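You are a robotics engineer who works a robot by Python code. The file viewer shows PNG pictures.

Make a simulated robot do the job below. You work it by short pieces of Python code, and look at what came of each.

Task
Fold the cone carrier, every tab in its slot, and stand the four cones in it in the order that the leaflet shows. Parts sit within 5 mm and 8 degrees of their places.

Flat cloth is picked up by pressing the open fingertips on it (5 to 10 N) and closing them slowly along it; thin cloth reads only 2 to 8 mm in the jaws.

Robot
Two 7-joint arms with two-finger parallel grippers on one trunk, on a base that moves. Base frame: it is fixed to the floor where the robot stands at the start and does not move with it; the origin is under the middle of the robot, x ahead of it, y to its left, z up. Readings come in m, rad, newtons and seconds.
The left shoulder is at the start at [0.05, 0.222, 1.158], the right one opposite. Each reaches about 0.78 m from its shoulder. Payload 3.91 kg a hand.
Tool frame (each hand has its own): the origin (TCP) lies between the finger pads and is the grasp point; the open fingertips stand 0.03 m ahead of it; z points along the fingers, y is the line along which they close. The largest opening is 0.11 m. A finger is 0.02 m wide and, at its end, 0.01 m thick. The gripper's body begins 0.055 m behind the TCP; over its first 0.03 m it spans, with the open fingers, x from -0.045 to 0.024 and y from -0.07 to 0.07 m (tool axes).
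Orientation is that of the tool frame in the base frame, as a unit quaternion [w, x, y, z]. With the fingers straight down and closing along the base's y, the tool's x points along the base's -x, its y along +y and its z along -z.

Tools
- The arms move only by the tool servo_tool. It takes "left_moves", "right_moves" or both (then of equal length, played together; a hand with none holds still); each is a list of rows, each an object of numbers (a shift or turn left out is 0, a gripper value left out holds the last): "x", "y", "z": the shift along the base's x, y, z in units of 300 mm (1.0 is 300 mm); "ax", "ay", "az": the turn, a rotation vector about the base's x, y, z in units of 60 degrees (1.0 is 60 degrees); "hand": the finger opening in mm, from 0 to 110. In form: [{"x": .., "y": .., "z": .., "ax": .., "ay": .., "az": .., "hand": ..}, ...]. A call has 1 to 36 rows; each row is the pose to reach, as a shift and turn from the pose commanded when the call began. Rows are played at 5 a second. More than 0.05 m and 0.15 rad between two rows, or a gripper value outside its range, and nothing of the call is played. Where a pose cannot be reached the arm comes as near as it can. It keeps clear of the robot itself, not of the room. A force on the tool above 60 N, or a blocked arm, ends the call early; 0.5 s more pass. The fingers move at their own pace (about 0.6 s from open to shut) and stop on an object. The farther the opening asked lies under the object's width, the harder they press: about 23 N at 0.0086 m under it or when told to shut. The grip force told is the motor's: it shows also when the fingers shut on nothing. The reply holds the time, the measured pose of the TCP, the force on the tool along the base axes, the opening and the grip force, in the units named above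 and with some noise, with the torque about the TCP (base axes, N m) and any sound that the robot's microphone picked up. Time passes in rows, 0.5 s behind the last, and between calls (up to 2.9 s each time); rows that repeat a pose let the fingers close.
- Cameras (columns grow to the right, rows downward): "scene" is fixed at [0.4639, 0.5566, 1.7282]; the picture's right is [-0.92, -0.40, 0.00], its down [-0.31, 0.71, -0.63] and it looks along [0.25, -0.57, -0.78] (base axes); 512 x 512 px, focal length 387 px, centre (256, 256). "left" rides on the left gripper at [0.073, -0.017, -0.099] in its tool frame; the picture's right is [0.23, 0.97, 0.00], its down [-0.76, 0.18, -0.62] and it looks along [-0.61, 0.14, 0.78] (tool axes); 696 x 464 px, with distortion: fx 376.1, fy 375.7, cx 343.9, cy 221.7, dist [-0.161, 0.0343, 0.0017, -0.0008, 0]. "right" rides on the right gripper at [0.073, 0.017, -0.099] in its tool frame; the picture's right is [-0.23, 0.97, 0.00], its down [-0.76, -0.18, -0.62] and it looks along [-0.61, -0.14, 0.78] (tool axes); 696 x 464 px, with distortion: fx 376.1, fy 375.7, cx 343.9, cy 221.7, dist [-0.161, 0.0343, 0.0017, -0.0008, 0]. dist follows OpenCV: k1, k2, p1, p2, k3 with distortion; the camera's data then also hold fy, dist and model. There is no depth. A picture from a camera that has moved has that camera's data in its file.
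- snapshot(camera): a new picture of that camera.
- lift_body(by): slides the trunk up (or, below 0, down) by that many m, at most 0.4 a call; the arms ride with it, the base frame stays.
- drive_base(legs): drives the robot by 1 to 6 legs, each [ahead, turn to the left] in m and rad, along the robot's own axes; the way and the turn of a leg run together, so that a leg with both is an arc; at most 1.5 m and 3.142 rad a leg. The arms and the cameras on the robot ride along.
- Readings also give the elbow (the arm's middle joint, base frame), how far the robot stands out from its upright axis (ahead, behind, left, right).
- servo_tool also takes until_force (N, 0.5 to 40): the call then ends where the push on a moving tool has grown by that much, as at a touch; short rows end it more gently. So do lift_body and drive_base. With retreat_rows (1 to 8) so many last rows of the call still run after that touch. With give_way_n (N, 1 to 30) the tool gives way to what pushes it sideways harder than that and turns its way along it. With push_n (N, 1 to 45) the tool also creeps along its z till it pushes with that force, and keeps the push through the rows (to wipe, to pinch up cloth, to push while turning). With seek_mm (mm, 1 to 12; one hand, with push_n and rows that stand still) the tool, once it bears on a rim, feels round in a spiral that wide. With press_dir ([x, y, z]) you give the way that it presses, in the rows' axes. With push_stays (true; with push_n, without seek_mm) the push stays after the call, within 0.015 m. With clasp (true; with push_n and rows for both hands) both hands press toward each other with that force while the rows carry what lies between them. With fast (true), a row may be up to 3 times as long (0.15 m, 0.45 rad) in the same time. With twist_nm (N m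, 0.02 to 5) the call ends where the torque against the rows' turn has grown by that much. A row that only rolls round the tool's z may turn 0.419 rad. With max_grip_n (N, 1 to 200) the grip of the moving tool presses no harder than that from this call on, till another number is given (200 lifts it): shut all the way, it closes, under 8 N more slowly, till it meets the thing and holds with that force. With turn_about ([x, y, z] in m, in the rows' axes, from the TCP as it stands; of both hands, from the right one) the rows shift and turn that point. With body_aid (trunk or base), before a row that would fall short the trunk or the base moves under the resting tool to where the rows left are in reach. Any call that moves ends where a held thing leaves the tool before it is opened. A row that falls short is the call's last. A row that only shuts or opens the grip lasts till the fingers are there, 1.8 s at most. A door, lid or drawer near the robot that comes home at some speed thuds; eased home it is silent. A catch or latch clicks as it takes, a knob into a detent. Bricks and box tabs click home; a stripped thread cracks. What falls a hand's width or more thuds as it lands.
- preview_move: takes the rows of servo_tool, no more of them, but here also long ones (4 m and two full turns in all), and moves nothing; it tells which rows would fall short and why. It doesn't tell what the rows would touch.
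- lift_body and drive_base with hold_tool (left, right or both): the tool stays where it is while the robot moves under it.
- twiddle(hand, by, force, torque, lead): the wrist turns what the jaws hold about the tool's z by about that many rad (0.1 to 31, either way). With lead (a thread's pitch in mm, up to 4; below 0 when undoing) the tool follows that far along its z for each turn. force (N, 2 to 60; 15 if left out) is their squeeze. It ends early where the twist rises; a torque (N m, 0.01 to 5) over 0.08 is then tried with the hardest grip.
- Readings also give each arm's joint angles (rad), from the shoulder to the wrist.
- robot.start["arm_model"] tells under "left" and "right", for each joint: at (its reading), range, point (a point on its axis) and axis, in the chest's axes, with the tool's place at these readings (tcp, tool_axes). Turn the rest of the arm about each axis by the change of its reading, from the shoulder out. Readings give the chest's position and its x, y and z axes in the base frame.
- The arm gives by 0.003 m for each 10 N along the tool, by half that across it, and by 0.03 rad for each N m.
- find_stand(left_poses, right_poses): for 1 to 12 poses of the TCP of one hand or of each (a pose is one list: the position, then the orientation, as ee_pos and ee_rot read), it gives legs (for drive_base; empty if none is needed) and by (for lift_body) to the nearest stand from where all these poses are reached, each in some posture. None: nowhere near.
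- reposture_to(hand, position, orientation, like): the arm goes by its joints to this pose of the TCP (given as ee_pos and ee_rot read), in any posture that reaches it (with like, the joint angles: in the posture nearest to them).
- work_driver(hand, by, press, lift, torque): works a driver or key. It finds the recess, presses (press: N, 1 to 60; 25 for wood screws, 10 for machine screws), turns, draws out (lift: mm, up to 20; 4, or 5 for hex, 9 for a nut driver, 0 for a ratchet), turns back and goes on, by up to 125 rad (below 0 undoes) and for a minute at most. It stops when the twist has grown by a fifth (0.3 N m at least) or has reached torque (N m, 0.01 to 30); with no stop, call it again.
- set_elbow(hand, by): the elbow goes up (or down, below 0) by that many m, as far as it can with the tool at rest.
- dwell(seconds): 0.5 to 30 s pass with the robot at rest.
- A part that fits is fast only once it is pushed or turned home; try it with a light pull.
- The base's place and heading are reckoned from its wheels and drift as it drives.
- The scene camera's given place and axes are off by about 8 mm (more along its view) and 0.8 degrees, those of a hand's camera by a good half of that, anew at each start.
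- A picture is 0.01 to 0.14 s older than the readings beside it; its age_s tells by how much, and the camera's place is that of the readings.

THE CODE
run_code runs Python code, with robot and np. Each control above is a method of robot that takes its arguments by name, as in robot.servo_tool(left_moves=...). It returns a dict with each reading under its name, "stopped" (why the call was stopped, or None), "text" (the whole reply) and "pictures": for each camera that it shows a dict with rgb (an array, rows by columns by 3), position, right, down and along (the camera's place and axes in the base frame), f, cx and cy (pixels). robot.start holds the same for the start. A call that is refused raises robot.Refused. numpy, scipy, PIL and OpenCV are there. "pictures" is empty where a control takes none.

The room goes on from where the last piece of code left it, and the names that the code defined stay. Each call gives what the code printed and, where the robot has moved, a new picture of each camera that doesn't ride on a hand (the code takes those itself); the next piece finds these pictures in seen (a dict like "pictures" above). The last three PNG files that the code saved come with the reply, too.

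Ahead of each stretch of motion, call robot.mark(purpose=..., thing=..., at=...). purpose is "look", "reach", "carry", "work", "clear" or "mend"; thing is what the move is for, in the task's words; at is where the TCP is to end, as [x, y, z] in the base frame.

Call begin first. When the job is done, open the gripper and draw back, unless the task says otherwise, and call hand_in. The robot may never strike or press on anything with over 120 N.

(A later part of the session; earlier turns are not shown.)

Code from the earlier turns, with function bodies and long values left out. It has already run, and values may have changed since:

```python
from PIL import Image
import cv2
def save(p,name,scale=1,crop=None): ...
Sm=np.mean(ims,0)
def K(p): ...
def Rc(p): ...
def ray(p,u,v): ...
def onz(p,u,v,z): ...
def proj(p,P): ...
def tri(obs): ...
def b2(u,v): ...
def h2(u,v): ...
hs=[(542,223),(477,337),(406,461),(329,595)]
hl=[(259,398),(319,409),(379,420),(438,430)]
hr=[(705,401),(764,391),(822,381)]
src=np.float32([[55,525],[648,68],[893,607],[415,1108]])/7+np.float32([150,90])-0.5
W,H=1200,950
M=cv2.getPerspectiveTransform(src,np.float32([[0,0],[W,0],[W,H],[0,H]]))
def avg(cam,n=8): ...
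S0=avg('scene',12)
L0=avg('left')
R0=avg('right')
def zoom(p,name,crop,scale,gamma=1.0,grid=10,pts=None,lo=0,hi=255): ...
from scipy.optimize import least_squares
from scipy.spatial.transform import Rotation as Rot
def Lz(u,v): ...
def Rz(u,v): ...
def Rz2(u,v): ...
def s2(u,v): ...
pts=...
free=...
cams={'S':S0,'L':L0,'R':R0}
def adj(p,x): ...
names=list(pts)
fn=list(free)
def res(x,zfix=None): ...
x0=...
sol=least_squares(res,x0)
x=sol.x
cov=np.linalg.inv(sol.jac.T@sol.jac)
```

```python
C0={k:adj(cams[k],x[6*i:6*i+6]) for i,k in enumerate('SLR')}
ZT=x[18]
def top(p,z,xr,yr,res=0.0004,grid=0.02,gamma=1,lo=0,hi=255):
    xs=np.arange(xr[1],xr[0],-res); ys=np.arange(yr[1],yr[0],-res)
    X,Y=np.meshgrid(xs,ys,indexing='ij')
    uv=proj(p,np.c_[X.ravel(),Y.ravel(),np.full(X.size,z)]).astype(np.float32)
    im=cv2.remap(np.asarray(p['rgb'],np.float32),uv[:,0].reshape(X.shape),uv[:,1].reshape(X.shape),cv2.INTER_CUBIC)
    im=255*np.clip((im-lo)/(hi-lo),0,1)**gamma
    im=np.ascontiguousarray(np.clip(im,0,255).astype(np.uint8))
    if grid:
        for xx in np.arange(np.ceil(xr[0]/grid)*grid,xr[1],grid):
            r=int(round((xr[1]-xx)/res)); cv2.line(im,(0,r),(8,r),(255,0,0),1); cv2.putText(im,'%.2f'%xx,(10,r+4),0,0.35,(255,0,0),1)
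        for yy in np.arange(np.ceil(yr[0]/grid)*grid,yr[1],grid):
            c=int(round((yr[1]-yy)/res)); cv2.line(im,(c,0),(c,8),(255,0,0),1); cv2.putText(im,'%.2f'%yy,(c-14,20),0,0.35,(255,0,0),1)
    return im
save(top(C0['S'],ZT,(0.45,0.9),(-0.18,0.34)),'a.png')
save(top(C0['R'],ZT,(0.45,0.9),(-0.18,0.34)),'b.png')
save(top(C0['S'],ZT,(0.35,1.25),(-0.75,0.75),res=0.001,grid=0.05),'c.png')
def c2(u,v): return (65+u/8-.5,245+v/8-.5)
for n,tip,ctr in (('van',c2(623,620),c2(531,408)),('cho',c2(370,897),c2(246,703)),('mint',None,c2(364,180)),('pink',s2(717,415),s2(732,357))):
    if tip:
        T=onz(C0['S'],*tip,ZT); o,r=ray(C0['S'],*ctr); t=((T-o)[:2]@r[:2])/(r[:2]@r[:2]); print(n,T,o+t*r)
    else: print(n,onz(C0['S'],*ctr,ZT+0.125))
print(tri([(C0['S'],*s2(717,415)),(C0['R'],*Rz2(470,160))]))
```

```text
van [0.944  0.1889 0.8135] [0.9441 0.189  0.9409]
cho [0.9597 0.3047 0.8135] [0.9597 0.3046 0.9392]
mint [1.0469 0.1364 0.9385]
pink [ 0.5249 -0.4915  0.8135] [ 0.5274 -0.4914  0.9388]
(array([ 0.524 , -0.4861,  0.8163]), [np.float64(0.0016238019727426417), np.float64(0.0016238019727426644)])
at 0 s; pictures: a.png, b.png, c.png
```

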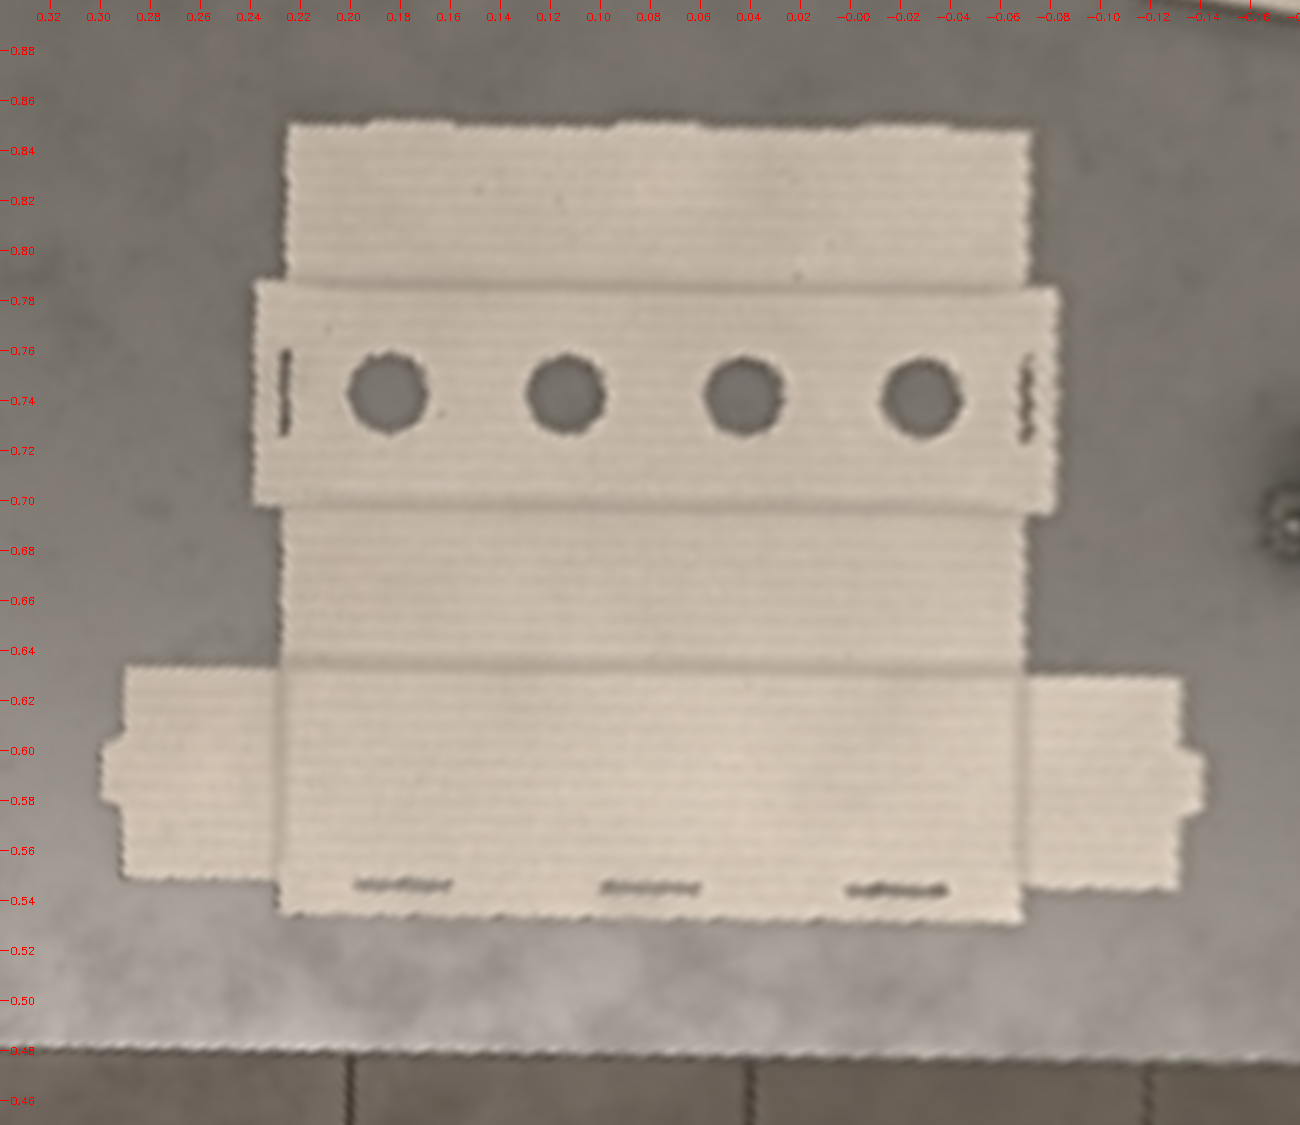

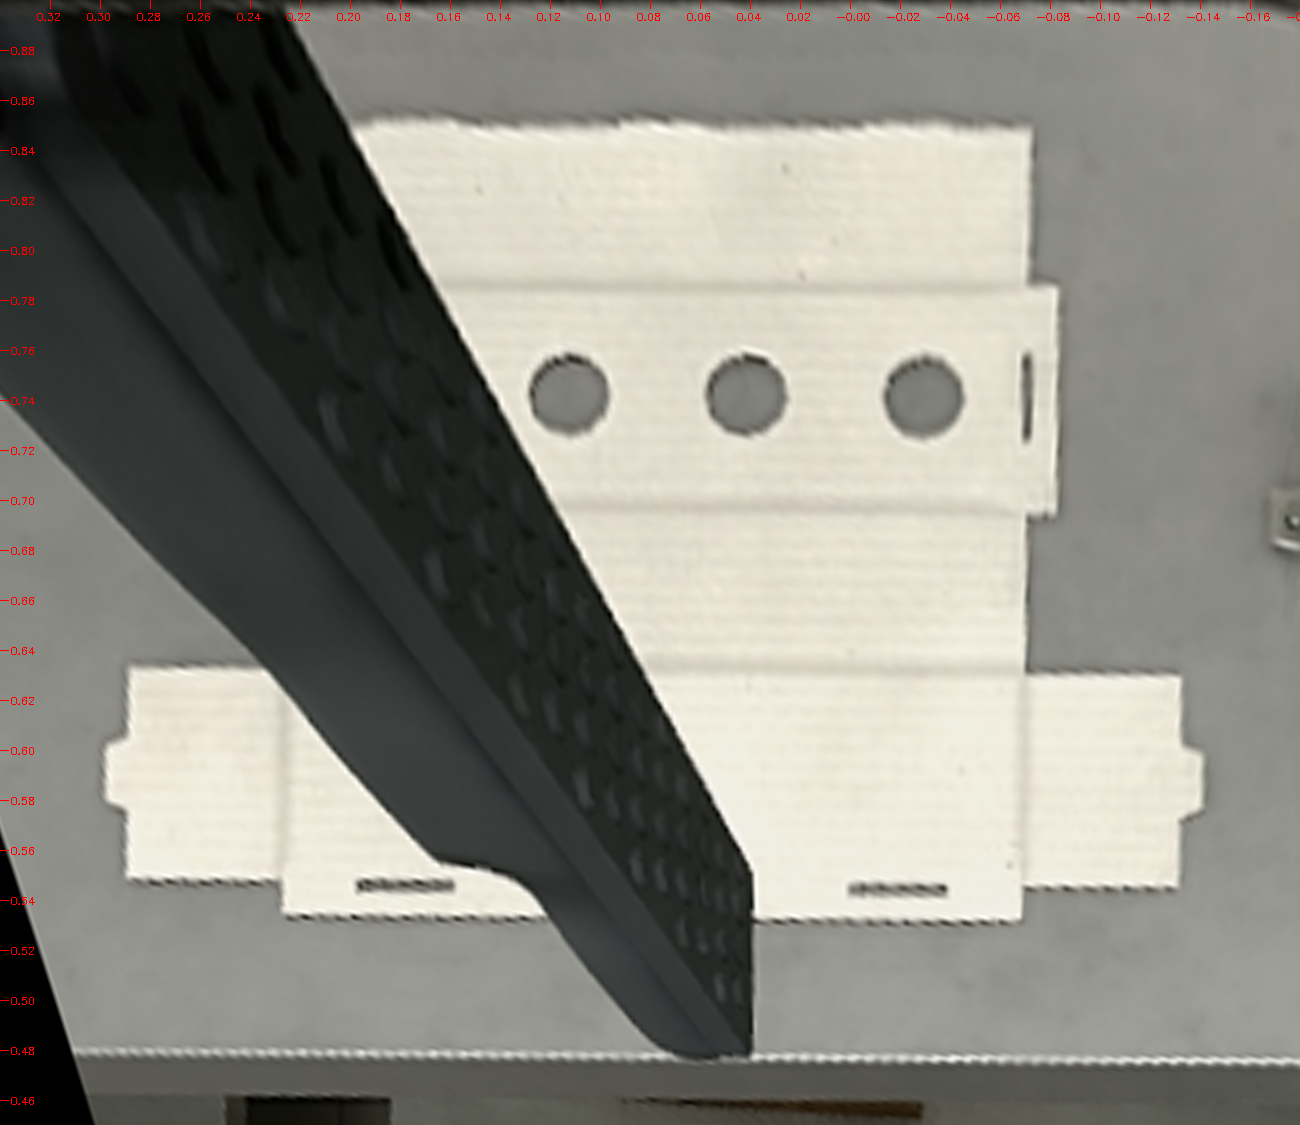

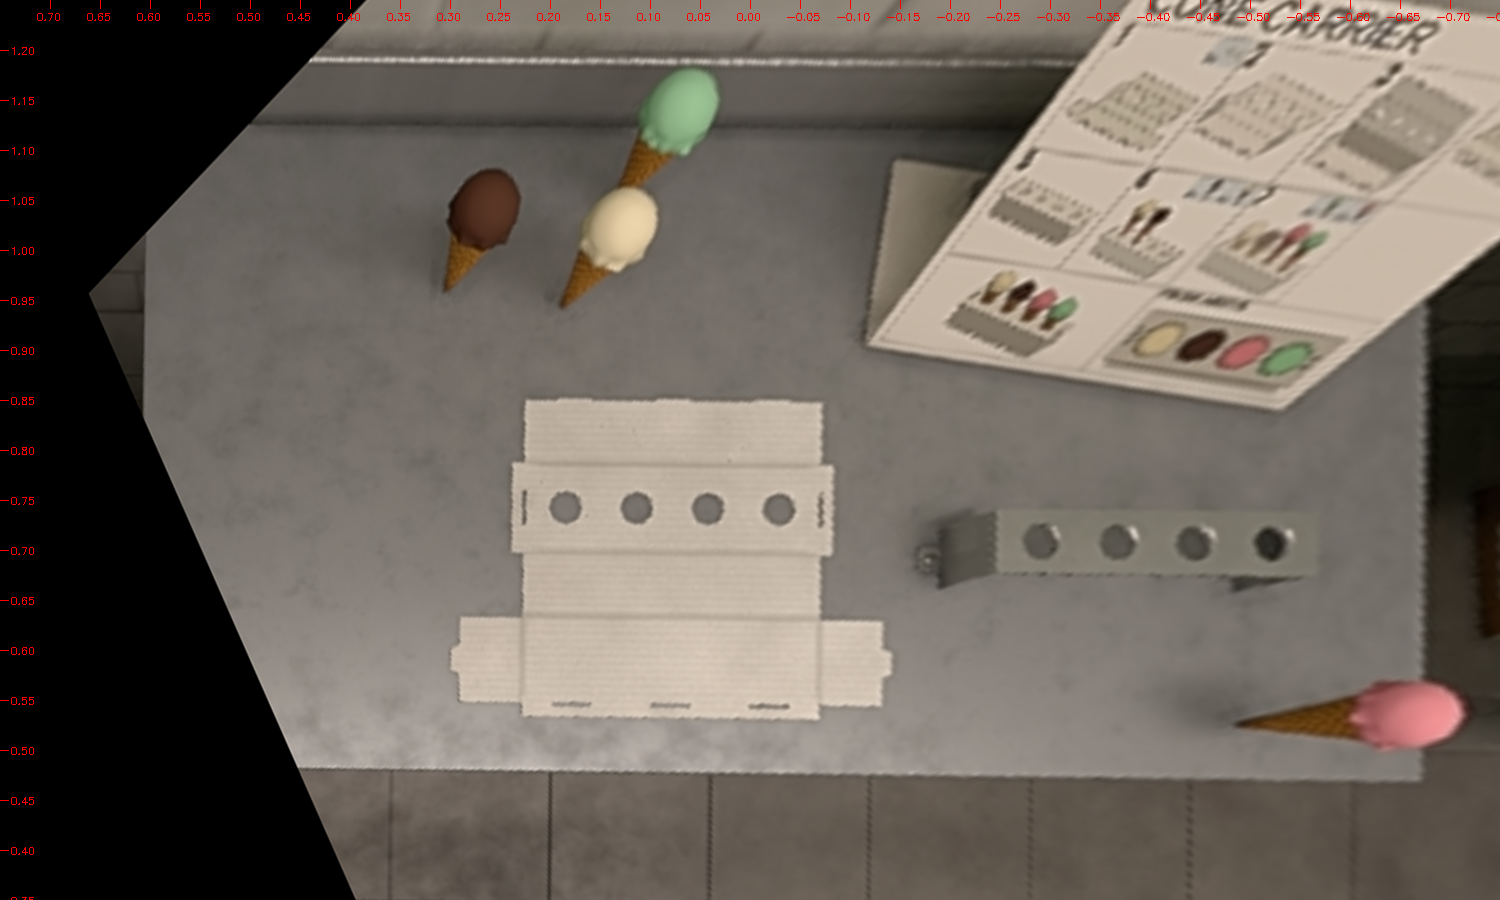

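```python
zoom(S0,'a.png',(370,230,512,512),4,gamma=0.7)
zoom(R0,'b.png',(0,0,696,300),2,gamma=0.7,grid=20)
zoom(L0,'c.png',(0,0,696,300),2,gamma=0.7,grid=20)
def quat(R):
    q=Rot.from_matrix(R).as_quat(); return [q[3],q[0],q[1],q[2]]
def Rq(q): return Rot.from_quat([q[1],q[2],q[3],q[0]]).as_matrix()
def frame(z,x):
    z=np.array(z,float);z/=np.linalg.norm(z);x=np.array(x,float);x=x-z*(x@z);x/=np.linalg.norm(x);return np.c_[x,np.cross(z,x),z]
Rh=frame([1,0,-0.1],[0,0,1])
print(robot.find_stand(left_poses=[[1.047,0.136,0.90]+quat(Rh)]))
```

```text
{'stopped': None, 'text': 'legs: [[0.0, -0.244], [0.3092, 0.0], [0.0, -0.017]]\nby: -0.1', 'legs': [[0.0, -0.244], [0.3092, 0.0], [0.0, -0.017]], 'by': -0.1, 'pictures': {}}
at 0 s; pictures: scene, a.png, b.png, c.png
```

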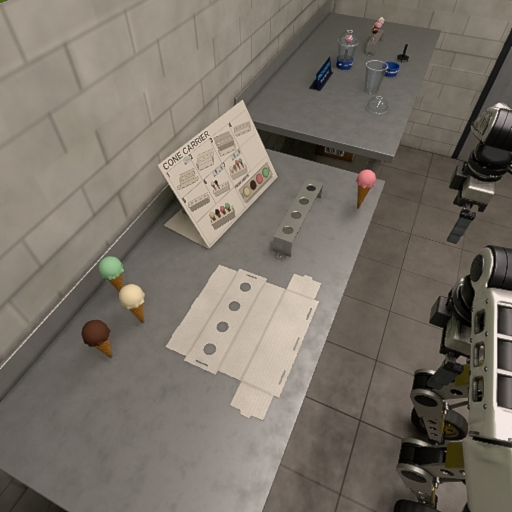

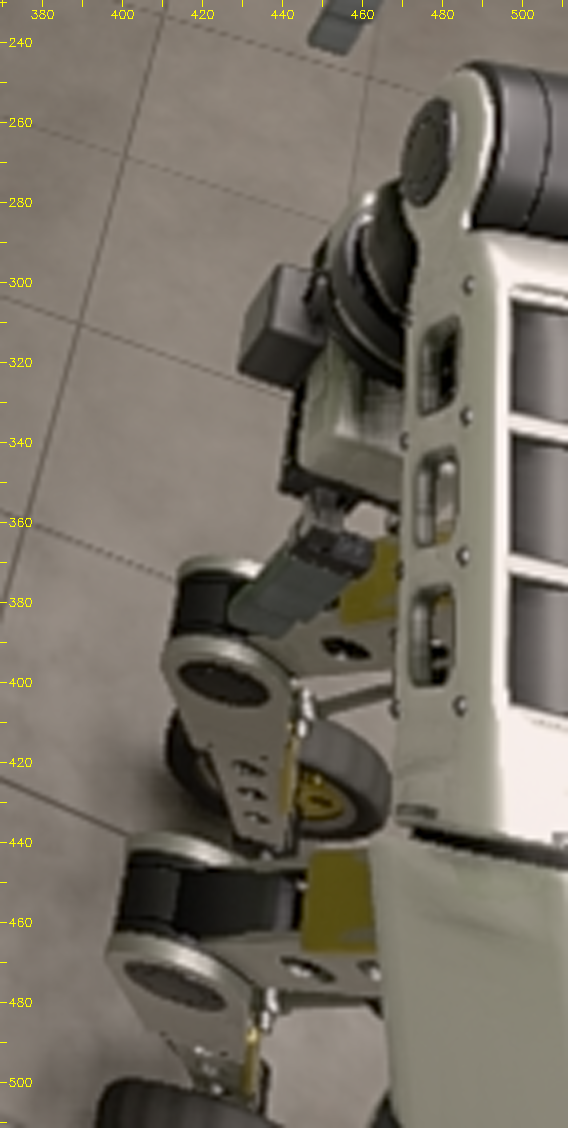

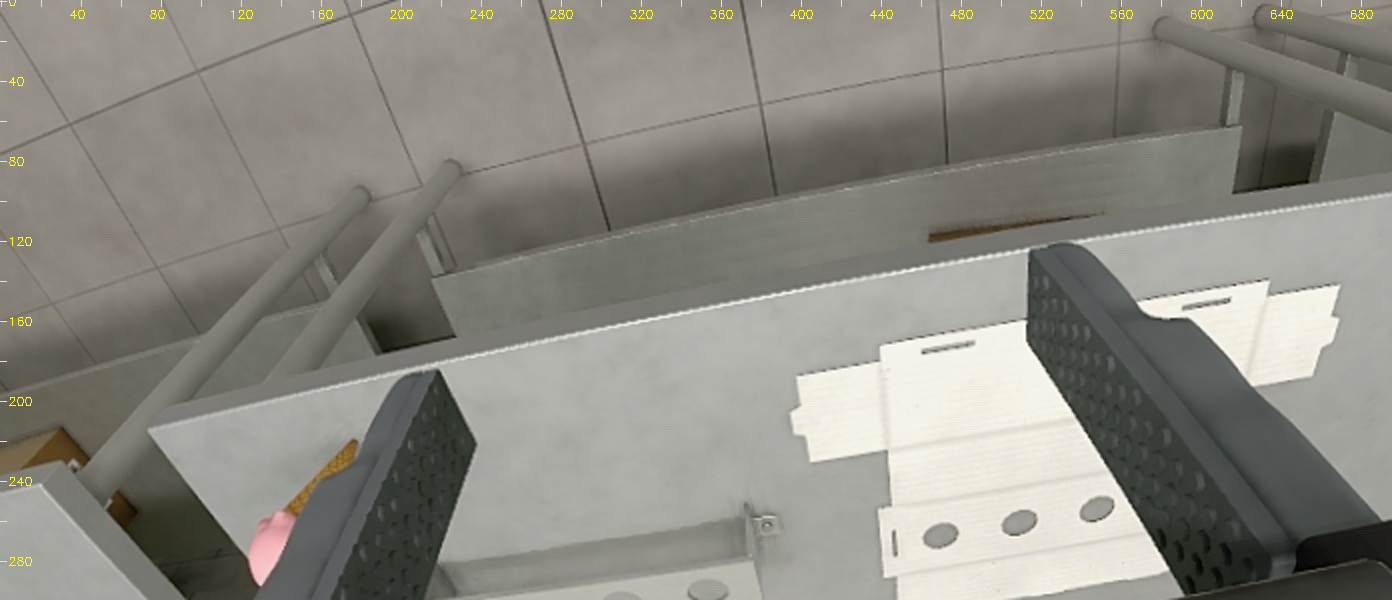

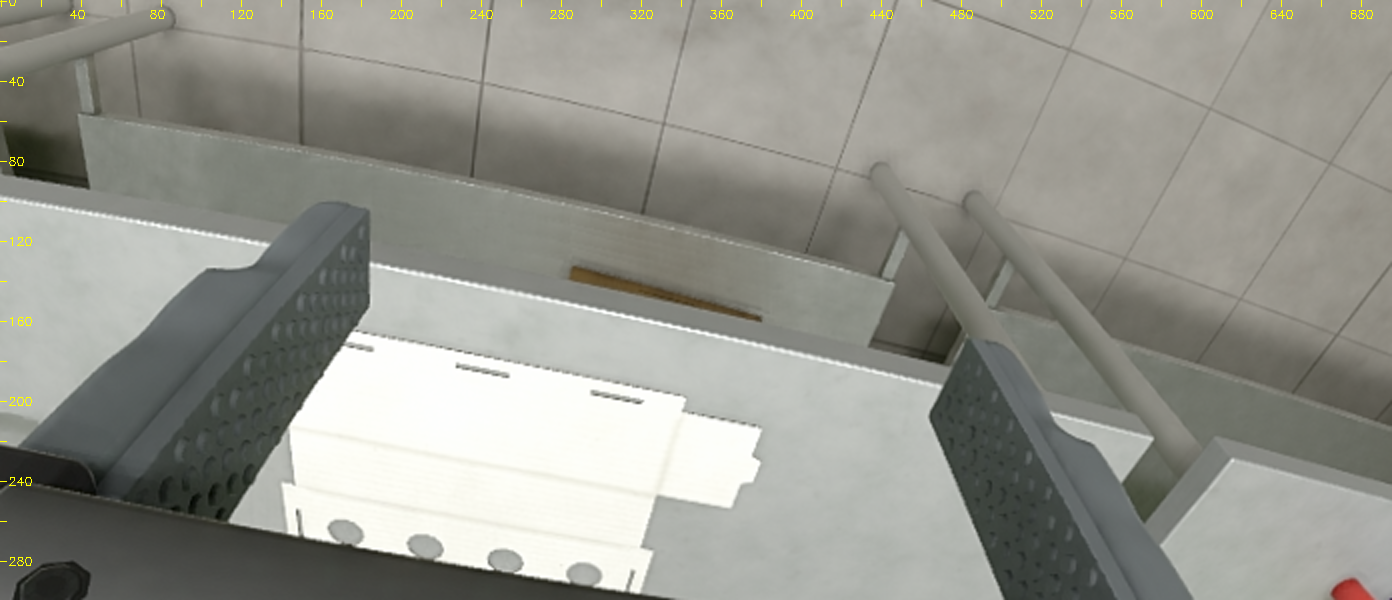

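```python
def z2(u,v): return (u/2-.5,v/2-.5)
print('shelf R corner',tri([(C0['R'],*z2(431,277)),(C0['L'],*z2(79,114))]))
print('shelf L corner',tri([(C0['R'],*z2(1242,127)),(C0['L'],*z2(893,282))]))
print('foot R',tri([(C0['R'],*z2(451,167)),(C0['L'],*z2(166,18))]))
print('foot L',tri([(C0['R'],*z2(1162,27)),(C0['L'],*z2(880,170))]))
def ony(p,u,v,y):
    o,r=ray(p,u,v); return o+r*(y-o[1])/r[1]
def a4(u,v): return (370+u/4-.5,230+v/4-.5)
for y in (0.1,0.15,0.2):
    print(y,'knee L',ony(C0['S'],*a4(108,955),y),'knee R',ony(C0['S'],*a4(163,660),-y+0.07),'wheelR',ony(C0['S'],*a4(168,745),-y))
print('wheel R on z=.1',onz(C0['S'],*a4(168,745),0.1), onz(C0['S'],*a4(98,1110),0.1))
for yy in (0.04,0.079): 
  pass
for u,v in ((300,100),(380,85),(520,68)):
    pass
# floor-tile line directions as a check on yaw
for cam,pp in (('R',[(0,155),(180,70),(350,15)]),('R',[(470,165),(760,104),(1120,43)]),('L',[(180,28),(485,82),(835,169)])):
    print([onz(C0[cam],*z2(*q),0)[:2] for q in pp])
```

```text
shelf R corner (array([ 0.6352, -0.6552,  0.2201]), [np.float64(0.002441594431852591), np.float64(0.0024415944318527385)])
shelf L corner (array([0.6426, 0.5791, 0.2378]), [np.float64(9.800636331298317e-06), np.float64(9.800636331424845e-06)])
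foot R (array([ 0.537 , -0.6485, -0.0186]), [np.float64(0.0040751916983568105), np.float64(0.004075191698356695)])
foot L (array([ 0.5452,  0.5765, -0.0057]), [np.float64(0.0003743486918209449), np.float64(0.00037434869182073274)])
0.1 knee L [0.1287 0.1    0.277 ] knee R [ 0.1931 -0.03    0.5619] wheelR [ 0.1081 -0.1     0.2648]
0.15 knee L [0.1653 0.15   0.4379] knee R [ 0.1702 -0.08    0.4614] wheelR [ 0.0812 -0.15    0.1524]
0.2 knee L [0.2019 0.2    0.5988] knee R [ 0.1474 -0.13    0.361 ] wheelR [ 0.0542 -0.2     0.0399]
wheel R on z=.1 [ 0.0686 -0.1733  0.1   ] [0.0733 0.1732 0.1   ]
[array([ 0.2371, -1.494 ]), array([ 0.228 , -1.0373]), array([ 0.2452, -0.7044])]
[array([ 0.5341, -0.607 ]), array([ 0.5523, -0.1028]), array([0.5595, 0.5004])]
[array([ 0.5494, -0.6138]), array([ 0.5535, -0.098 ]), array([0.5629, 0.4986])]
at 0 s; pictures: none, as the robot has not moved
```

```python
st=robot.start
def tool_pts(pos,q,P): return np.array(pos)+np.array(P)@Rq(q).T
tips=[[sx*0.01,sy*0.055,0.03] for sx in (-1,1) for sy in (-1,1)]+[[sx*0.01,sy*0.065,0.03] for sx in (-1,1) for sy in (-1,1)]
uvL=proj(L0,tool_pts(st['left_ee_pos'],st['left_ee_rot'],tips)); uvR=proj(R0,tool_pts(st['right_ee_pos'],st['right_ee_rot'],tips))
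print(uvL,uvR)
def zoomim(p,crop,scale,**k):
    zoom(p,'/tmp/z.png',crop,scale,**k); return np.array(Image.open('/tmp/z.png'))
save(np.hstack([zoomim(L0,(120,85,220,185),6,gamma=0.6,pts=uvL),zoomim(L0,(445,150,545,250),6,gamma=0.6,pts=uvL)]),'a.png')
save(np.hstack([zoomim(R0,(160,160,260,260),6,gamma=0.6,pts=uvR),zoomim(R0,(490,100,590,200),6,gamma=0.6,pts=uvR)]),'b.png')
AM=st['arm_model']
def fk(side,q,full=False):
    m=AM[side]; R=np.eye(3); t=np.zeros(3); P=[]; A=[]
    for i in range(7):
        a=np.array(m['axis'][i]);a=a/np.linalg.norm(a); p=np.array(m['point'][i])
        P.append(R@p+t); A.append(R@a)
        Ri=Rot.from_rotvec(a*(q[i]-m['at'][i])).as_matrix()
        t=t+R@(p-Ri@p); R=R@Ri
    T=np.array(m['tool_axes']).T
    if full: return R@np.array(m['tcp'])+t,R@T,np.array(P),np.array(A)
    return R@np.array(m['tcp'])+t,R@T
def ik(side,p,R,q0,n=150):
    q=np.array(q0,float); lo,hi=np.array(AM[side]['range']).T; lo=lo+0.03; hi=hi-0.03
    for it in range(n):
        pp,RR,P,A=fk(side,q,True)
        e=np.r_[p-pp,0.2*Rot.from_matrix(R@RR.T).as_rotvec()]
        if np.linalg.norm(e)<2e-4: break
        J=np.vstack([np.cross(A,pp-P).T,0.2*A.T])
        act=np.ones(7,bool)
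        for _ in range(3):
            Ja=J*act; dq=Ja.T@np.linalg.solve(Ja@Ja.T+1e-4*np.eye(6),e)
            bad=((q<=lo+1e-6)&(dq<0))|((q>=hi-1e-6)&(dq>0))
            if not bad.any(): break
            act&=~bad
        dq*=min(1,0.3/max(1e-9,np.abs(dq).max())); q=np.clip(q+dq,lo,hi)
    return q,np.linalg.norm(e)
print(fk('left',st['left_joint angles']))
```

```text
[[209.2262 163.3156]
 [464.7572 213.562 ]
 [210.7134 117.7101]
 [484.5163 176.0384]
 [184.8503 158.8332]
 [484.7729 217.7474]
 [184.4615 112.9136]
 [505.5165 181.141 ]] [[227.2455 212.4376]
 [483.9062 162.8498]
 [207.731  174.5485]
 [482.8806 117.1333]
 [206.9838 216.5985]
 [508.1704 158.4675]
 [186.4397 179.6203]
 [508.9936 112.4768]]
(array([0.2977, 0.1679, 0.009 ]), array([[-1.    , -0.0024,  0.0018],
       [-0.0024,  1.    , -0.0022],
       [-0.0018, -0.0022, -1.    ]]))
at 0 s; pictures: a.png, z.png, b.png
```

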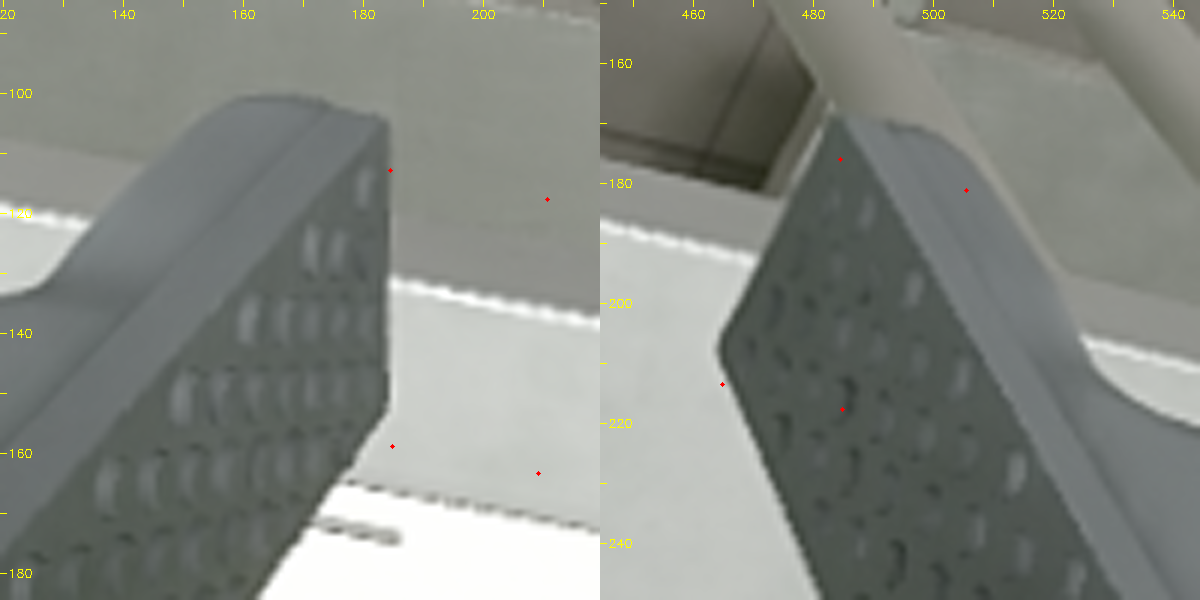

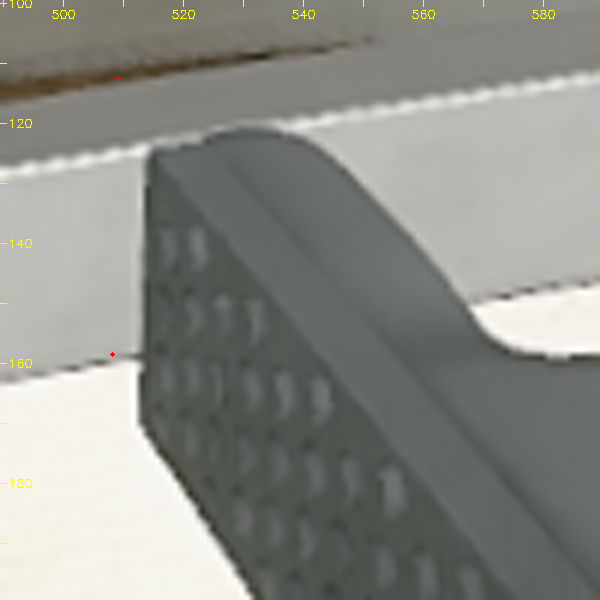

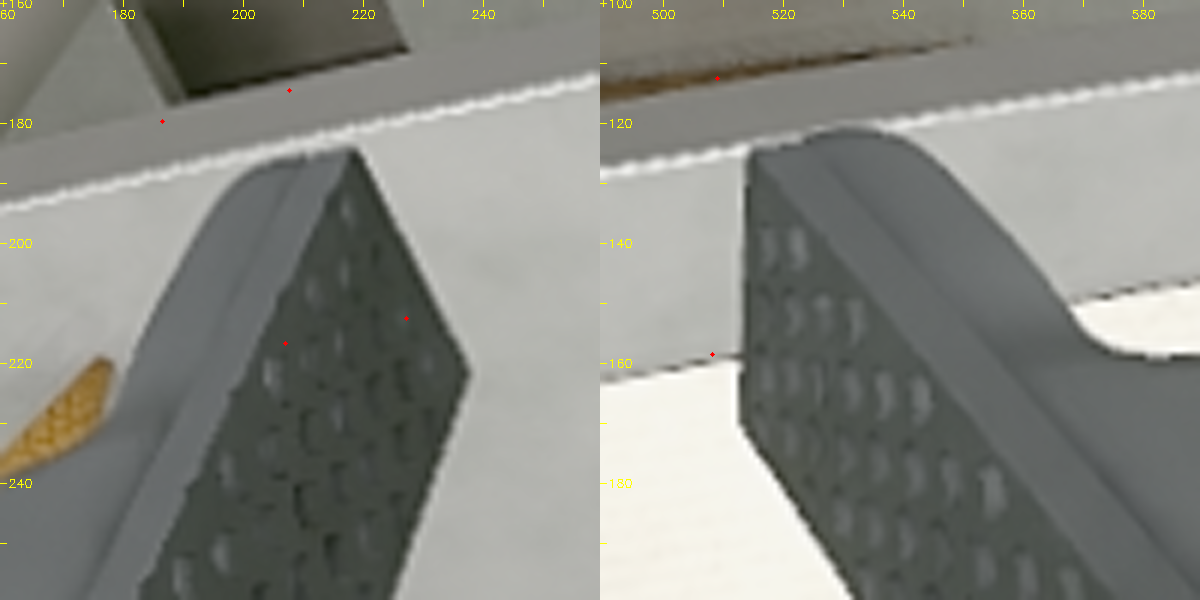

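```python
fing={'L':{(-1,-1):(184.2,152.0),(1,-1):(184.0,103.5),(-1,1):(464.0,207.5),(1,1):(483.5,168.0)},
      'R':{(-1,-1):(237.8,221.5),(1,-1):(218.2,183.7),(-1,1):(512.7,170.0),(1,1):(514.0,124.3)}}
NOM={'L':(np.array([0.073,-0.017,-0.099]),),'R':(np.array([0.073,0.017,-0.099]),)}
def tool_from_cam(p,side):
    return
TP={'L':(np.array(st['left_ee_pos']),Rq(st['left_ee_rot'])),'R':(np.array(st['right_ee_pos']),Rq(st['right_ee_rot']))}
def res2(x):
    g,w,zt,du,dv=x[-5:]
    c={k:adj(cams[k],x[6*i:6*i+6]) for i,k in enumerate('SLR')}
    r=list(res(x[:-5]))
    for k in 'LR':
        for (sx,sy),uv in fing[k].items():
            r+=list((proj(c[k],TP[k][0]+TP[k][1]@np.array([sx*w,sy*g,zt]))[0]-uv)/1.0)
    r+=[(w-0.01)/0.001,(zt-0.03)/0.002,du,dv]
    return np.array(r)
sol2=least_squares(res2,np.r_[sol.x,0.058,0.01,0.03,0,0]); x2=sol2.x
print(sol2.cost,x2[:18].reshape(3,6),x2[18],x2[-5:]); print(sol2.fun[-20:])
for j,n in enumerate(names): print(n,x2[19+2*j:21+2*j],end='; ')
# nominal mounts in tool frame
for k in 'LR':
    p=cams[k]; print(k,TP[k][1].T@(p['position']-TP[k][0]), (Rc(p)@TP[k][1]))
```

```text
63.68841750653415 [[-0.0042 -0.0014  0.0036 -0.0162  0.0007 -0.002 ]
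 [ 0.0045  0.0052  0.0004  0.0041  0.0077  0.0034]
 [-0.0044 -0.0051 -0.0018 -0.011  -0.0004 -0.0069]] 0.8080701200331575 [0.059  0.0102 0.0299 0.     0.    ]
[-0.0381  0.0271  0.1776  0.3121 -0.4519 -0.1092  0.3485 -0.0045 -0.1845 -0.0037 -0.0423  0.1612  0.1267 -0.1087 -0.0978 -0.2611  0.1801 -0.0694
  0.      0.    ]
h1 [ 0.7449 -0.0322]; h2 [0.7455 0.0397]; h3 [0.7459 0.1114]; h4 [0.7467 0.1835]; s1 [ 0.5455 -0.0213]; s2 [0.5464 0.0787]; s3 [0.5481 0.1783]; flR [ 0.533  -0.0715]; flL [0.5361 0.2279]; eRn [ 0.5462 -0.1347]; eRf [ 0.6317 -0.1362]; eLn [0.5517 0.2915]; eLf [0.6369 0.2902]; cR [ 0.6327 -0.0729]; cL [0.6356 0.2299]; tRn [ 0.6977 -0.0856]; tRf [ 0.7898 -0.0867]; tLn [0.7015 0.2381]; tLf [0.7931 0.2366]; fR [ 0.8527 -0.0762]; fL [0.856  0.2236]; tsR [ 0.7438 -0.0744]; tsL [0.7471 0.2251]; corner [ 0.4704 -0.6777]; L [ 0.074  -0.019  -0.0992] [[ 0.229   0.9734  0.0027]
 [-0.7595  0.1804 -0.625 ]
 [-0.6089  0.1411  0.7806]]
R [ 0.0737  0.0169 -0.0992] [[-0.2273  0.9738 -0.0002]
 [-0.7612 -0.1778 -0.6237]
 [-0.6074 -0.1416  0.7817]]
at 0 s; pictures: none, as the robot has not moved
```

```python
CAL={}
for i,k in enumerate('SLR'):
    d=x2[6*i:6*i+6]; Rcam=Rc(cams[k])
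    CAL[{'S':'scene','L':'left','R':'right'}[k]]=np.r_[Rcam@d[:3],Rcam@d[3:]]
def cal(p,cam):
    Rcam=Rc(p); d=CAL[cam]; q=adj(p,np.r_[Rcam.T@d[:3],Rcam.T@d[3:]]); q['raw']=p; return q
def shot(cam,n=6): return cal(avg(cam,n),cam)
r=robot.snapshot(camera='scene'); print(r.keys())
Rdef=frame([0,0,-1],[-1,0,0]); RLin=frame([0,0,-1],[0,-1,0]); RRin=frame([0,0,-1],[0,1,0])
def Ry(a): return Rot.from_rotvec([0,np.radians(a),0]).as_matrix()
def Rx(a): return Rot.from_rotvec([np.radians(a),0,0]).as_matrix()
def Rzz(a): return Rot.from_rotvec([0,0,np.radians(a)]).as_matrix()
def chain(side,poses,base,q0,zc=1.159,show=True):
    q=np.array(q0); p0,R0_=fk(side,q); out=[]
    for p,R in poses:
        p1=np.array(p)-np.array([base[0],base[1],zc]); rv=Rot.from_matrix(R@R0_.T).as_rotvec()
        for t in np.linspace(0,1,12)[1:]:
            q,e=ik(side,p0+(p1-p0)*t,Rot.from_rotvec(rv*t).as_matrix()@R0_,q,40)
        p0,R0_=p1,R
        if show: print(side,np.round(p,3),np.round(q,2),'err %.4f'%e,'elbow',np.round(fk(side,q,True)[2][3]+[base[0],base[1],zc],2))
    return q
for b in (0.15,0.2,0.25):
    print(b)
    chain('left',[([0.594,0.275,0.838],RLin),([0.594,0.215,0.88],RLin),([0.585,0.15,0.838],Ry(-20)@Rdef)],(b,0),st['left_joint angles'])
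    chain('right',[([0.585,-0.03,0.838],RRin),([0.589,-0.118,0.838],RRin),([0.745,0.0,0.838],Rdef),([0.64,0.0,0.93],Ry(-50)@Rdef),([0.66,0.0,1.02],RRin),([0.52,0.07,0.86],Rdef)],(b,0),st['right_joint angles'])
```

```text
dict_keys(['stopped', 'text', 'taken', 'pictures'])
0.15
left [0.594 0.275 0.838] [ 1.43  0.94 -1.82  1.69 -1.7   1.23 -0.79] err 0.0000 elbow [0.39 0.45 1.13]
left [0.594 0.215 0.88 ] [ 1.5   0.83 -1.78  1.76 -1.66  1.33 -0.63] err 0.0001 elbow [0.41 0.43 1.14]
left [0.585 0.15  0.838] [ 1.52  0.69 -2.02  1.97 -2.19  1.09 -1.64] err 0.0000 elbow [0.44 0.4  1.14]
right [ 0.585 -0.03   0.838] [ 1.31  0.31 -1.66  1.53 -1.82  1.4  -0.31] err 0.0000 elbow [ 0.48 -0.29  1.08]
right [ 0.589 -0.118  0.838] [ 1.32  0.56 -1.66  1.67 -1.81  1.37 -0.43] err 0.0001 elbow [ 0.45 -0.36  1.09]
right [0.745 0.    0.838] [ 1.34 -0.2  -1.65  0.36 -1.62  1.33 -2.56] err 0.0147 elbow [ 0.48 -0.14  1.09]
right [0.64 0.   0.93] [ 1.6   0.22 -1.96  1.85 -2.55  1.39 -1.23] err 0.0000 elbow [ 0.49 -0.27  1.16]
right [0.66 0.   1.02] [ 1.53  0.1  -1.32  1.15 -1.71  1.78 -0.54] err 0.0000 elbow [ 0.5  -0.23  1.15]
right [0.52 0.07 0.86] [ 1.28  0.05 -1.61  1.55 -1.86  1.51 -1.63] err 0.0000 elbow [ 0.49 -0.22  1.07]
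0.2
left [0.594 0.275 0.838] [ 1.43  1.06 -1.85  1.91 -1.78  1.22 -0.68] err 0.0000 elbow [0.41 0.47 1.13]
left [0.594 0.215 0.88 ] [ 1.5   0.93 -1.8   1.98 -1.72  1.33 -0.5 ] err 0.0001 elbow [0.44 0.45 1.14]
left [0.585 0.15  0.838] [ 1.52  0.74 -2.07  2.15 -2.29  1.16 -1.49] err 0.0000 elbow [0.48 0.41 1.14]
right [ 0.585 -0.03   0.838] [ 1.3   0.36 -1.69  1.74 -1.86  1.41 -0.15] err 0.0000 elbow [ 0.53 -0.31  1.08]
right [ 0.589 -0.118  0.838] [ 1.32  0.63 -1.71  1.88 -1.86  1.36 -0.28] err 0.0001 elbow [ 0.49 -0.38  1.09]
right [0.745 0.    0.838] [ 1.36 -0.04 -1.69  0.77 -1.64  1.34 -2.32] err 0.0001 elbow [ 0.54 -0.19  1.09]
right [0.64 0.   0.93] [ 1.59  0.2  -1.96  2.01 -2.56  1.53 -1.13] err 0.0000 elbow [ 0.55 -0.26  1.16]
right [0.66 0.   1.02] [ 1.46  0.17 -1.25  1.43 -1.73  1.85 -0.35] err 0.0000 elbow [ 0.55 -0.25  1.13]
right [0.52 0.07 0.86] [ 1.23  0.05 -1.61  1.72 -1.92  1.57 -1.47] err 0.0000 elbow [ 0.53 -0.22  1.06]
0.25
left [0.594 0.275 0.838] [ 1.43  1.17 -1.89  2.1  -1.86  1.22 -0.58] err 0.0000 elbow [0.43 0.49 1.13]
left [0.594 0.215 0.88 ] [ 1.5   1.02 -1.82  2.18 -1.79  1.34 -0.39] err 0.0001 elbow [0.47 0.47 1.14]
left [0.585 0.15  0.838] [ 1.51  0.75 -2.12  2.32 -2.4   1.24 -1.34] err 0.0000 elbow [0.53 0.41 1.13]
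right [ 0.585 -0.03   0.838] [ 1.3   0.38 -1.74  1.92 -1.91  1.42  0.02] err 0.0000 elbow [ 0.57 -0.31  1.08]
right [ 0.589 -0.118  0.838] [ 1.32  0.68 -1.77  2.07 -1.92  1.36 -0.12] err 0.0001 elbow [ 0.54 -0.39  1.09]
right [0.745 0.    0.838] [ 1.39  0.1  -1.75  1.14 -1.65  1.32 -2.08] err 0.0000 elbow [ 0.59 -0.23  1.1 ]
right [0.64 0.   0.93] [ 1.6   0.15 -2.    2.15 -2.54  1.66 -0.99] err 0.0000 elbow [ 0.6  -0.25  1.16]
right [0.66 0.   1.02] [ 1.42  0.21 -1.22  1.65 -1.7   1.9  -0.18] err 0.0000 elbow [ 0.59 -0.27  1.12]
right [0.52 0.07 0.86] [ 1.2   0.04 -1.65  1.86 -1.95  1.59 -1.31] err 0.0000 elbow [ 0.58 -0.21  1.05]
at 0 s; pictures: none, as the robot has not moved
```

```python
robot.mark(purpose='reach',thing='cone carrier',at=[0.53,0.17,1.166])
r=robot.drive_base(legs=[[0.23,0.0]]); print(r['text'])
last=r
L1=shot('left');R1=shot('right');S1=shot('scene')
save(L1,'a.png',1.5);save(R1,'b.png',1.5)
```

```text
t: 2.0
left_ee_pos: [0.5249, 0.1685, 1.1666]
left_ee_rot: [0.0, -0.001, 1.0, 0.0]
left_contact_force: [-0.2, -0.7, -0.7]
left_moment: [0.01, 0.05, 0.0]
left_finger_gap: 0.11
left_gripper_force: 0.1
left_joint angles: [2.053, 0.85, -1.346, 2.117, -0.97, 1.873, -1.74]
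left_elbow: [0.4595, 0.4332, 1.2609]
right_ee_pos: [0.5362, -0.1481, 1.1757]
right_ee_rot: [0.0, -0.001, 1.0, 0.0]
right_contact_force: [1.6, 0.5, 0.2]
right_moment: [-0.02, 0.02, -0.02]
right_finger_gap: 0.1099
right_gripper_force: 0.0
right_joint angles: [1.864, 0.71, -1.117, 2.042, -1.033, 2.011, -1.634]
right_elbow: [0.5025, -0.4039, 1.2354]
trunk travel left (down, up): [-0.4, 0.082]
robot x, y, heading: [0.2256, 0.0006, 0.003]
stands out: [0.355, 0.293, 0.497, 0.471]
chest position: [0.2285, 0.0012, 1.1589]
chest axes: [[1.0, 0.0016, -0.0005], [-0.0016, 1.0, 0.0], [0.0005, 0.0, 1.0]]
at 2 s; pictures: scene, a.png, b.png
```

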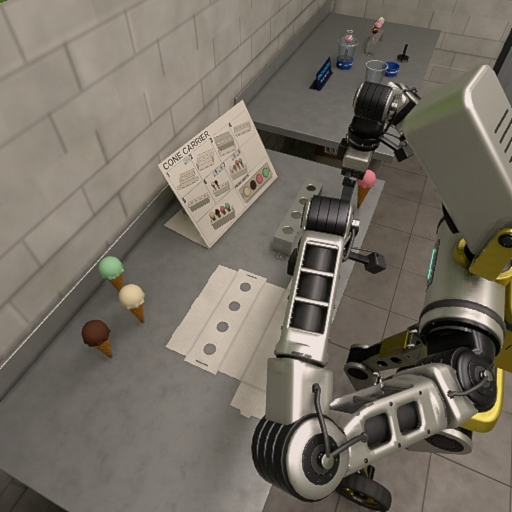

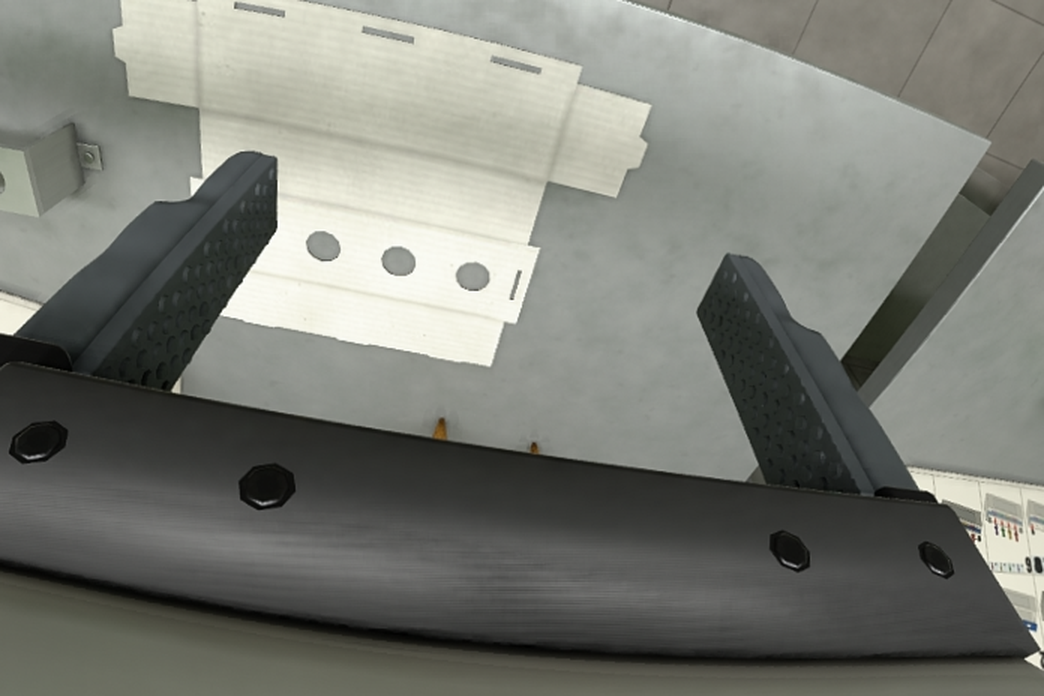

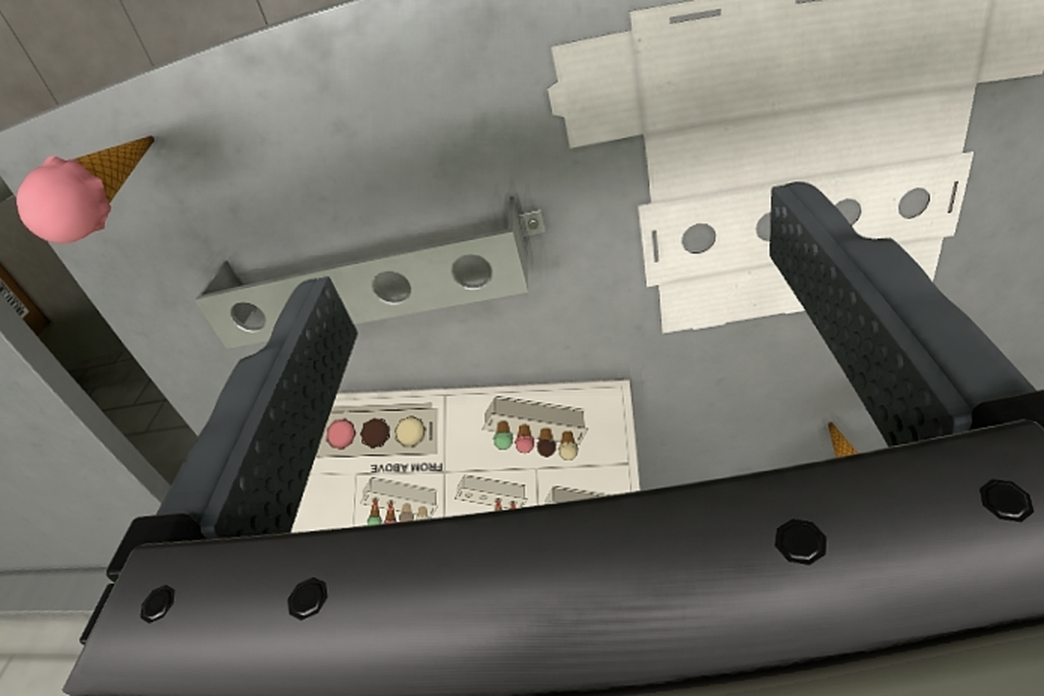

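```python
im=zoomim(R1,(195,240,435,360),6,grid=0); save(im[::-1,::-1],'a.png')
# blank model: u across (0 at back crease, + away from robot), v along
D=dict(fl=0.100,hl=0.150,H=0.065,dw=0.092,dh=0.162,fh=0.063,eh=0.063,ew=0.086,tab=0.009)
def model(pose,ang=(0,0,0,0,0)):
    x0,y0,z0,yaw=pose; eL,eR,a1,a2,a3=np.radians(ang)
    out={}; hl=D['hl']
    out['floor']=[(-D['fl'],-hl,0),(0,-hl,0),(0,hl,0),(-D['fl'],hl,0)]
    for i,v in enumerate((-0.1,0,0.1)): out['s%d'%i]=[(-0.090,v-0.02,0),(-0.086,v-0.02,0),(-0.086,v+0.02,0),(-0.090,v+0.02,0)]
    for nm,s,e in (('eL',1,eL),('eR',-1,eR)):
        out[nm]=[(u,s*(hl+r*np.cos(e)),r*np.sin(e)) for u,r in ((0,0),(0,D['eh']),(-0.029,D['eh']),(-0.033,D['eh']+D['tab']),(-0.055,D['eh']+D['tab']),(-0.059,D['eh']),(-D['ew'],D['eh']),(-D['ew'],0))]
    p0=np.zeros(2);d1=np.array([np.cos(a1),np.sin(a1)]);p1=p0+D['H']*d1;d2=np.array([np.cos(a1+a2),np.sin(a1+a2)]);p2=p1+D['dw']*d2;d3=np.array([np.cos(a1+a2+a3),np.sin(a1+a2+a3)]);p3=p2+D['fh']*d3
    def rect(a,b,v0,v1): return [(a[0],v0,a[1]),(b[0],v0,b[1]),(b[0],v1,b[1]),(a[0],v1,a[1])]
    out['back']=rect(p0,p1,-hl,hl);out['deck']=rect(p1,p2,-D['dh'],D['dh']);out['front']=rect(p2,p3,-hl,hl)
    c=p1+0.046*d2
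    for i in range(4):
        out['h%d'%i]=[((c+0.016*np.cos(t)*d2)[0],(i-1.5)*0.072+0.016*np.sin(t),(c+0.016*np.cos(t)*d2)[1]) for t in np.linspace(0,2*np.pi,16,endpoint=False)]
    for s in (-1,1): out['ds%d'%s]=rect(c-0.018*d2,c+0.018*d2,s*0.150-0.002,s*0.150+0.002)
    Rm=Rzz(yaw)
    return {k:np.array(v,float)@Rm.T+[x0,y0,z0] for k,v in out.items()}
def overlay(p,M,crop=None,scale=2,gamma=1,col=(255,0,0)):
    h,w=p['rgb'].shape[:2]; crop=crop or (0,0,w,h)
    im=np.ascontiguousarray(zoomim(p,crop,scale,gamma=gamma,grid=20))
    for k,P in M.items():
        Q=np.concatenate([np.linspace(P[i],P[(i+1)%len(P)],8) for i in range(len(P))])
        c=(Q-p['position'])@Rc(p).T; ok=(c[:,2]>0.01)&(np.hypot(c[:,0],c[:,1])<1.6*c[:,2])
        uv=(proj(p,Q)-crop[:2]+.5)*scale
        for i in range(len(Q)-1):
            if ok[i] and ok[i+1]: cv2.line(im,tuple(np.round(uv[i]*16).astype(int)),tuple(np.round(uv[i+1]*16).astype(int)),col,1,cv2.LINE_AA,4)
    return im
import os
def zoomim(p,crop,scale,gamma=1.0,grid=10,pts=None,lo=0,hi=255):
    zoom(p,'/tmp/z.bmp',crop,scale,gamma=gamma,grid=grid,pts=pts,lo=lo,hi=hi); return np.array(Image.open('/tmp/z.bmp'))
pose=[0.6343,0.0782,0.808,-0.6]
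save(overlay(L1,model(pose),(60,0,460,260),3),'b.png');save(overlay(R1,model(pose),(340,0,696,240),3),'c.png')
```

```text
at 2 s; pictures: a.png, b.png, c.png
```

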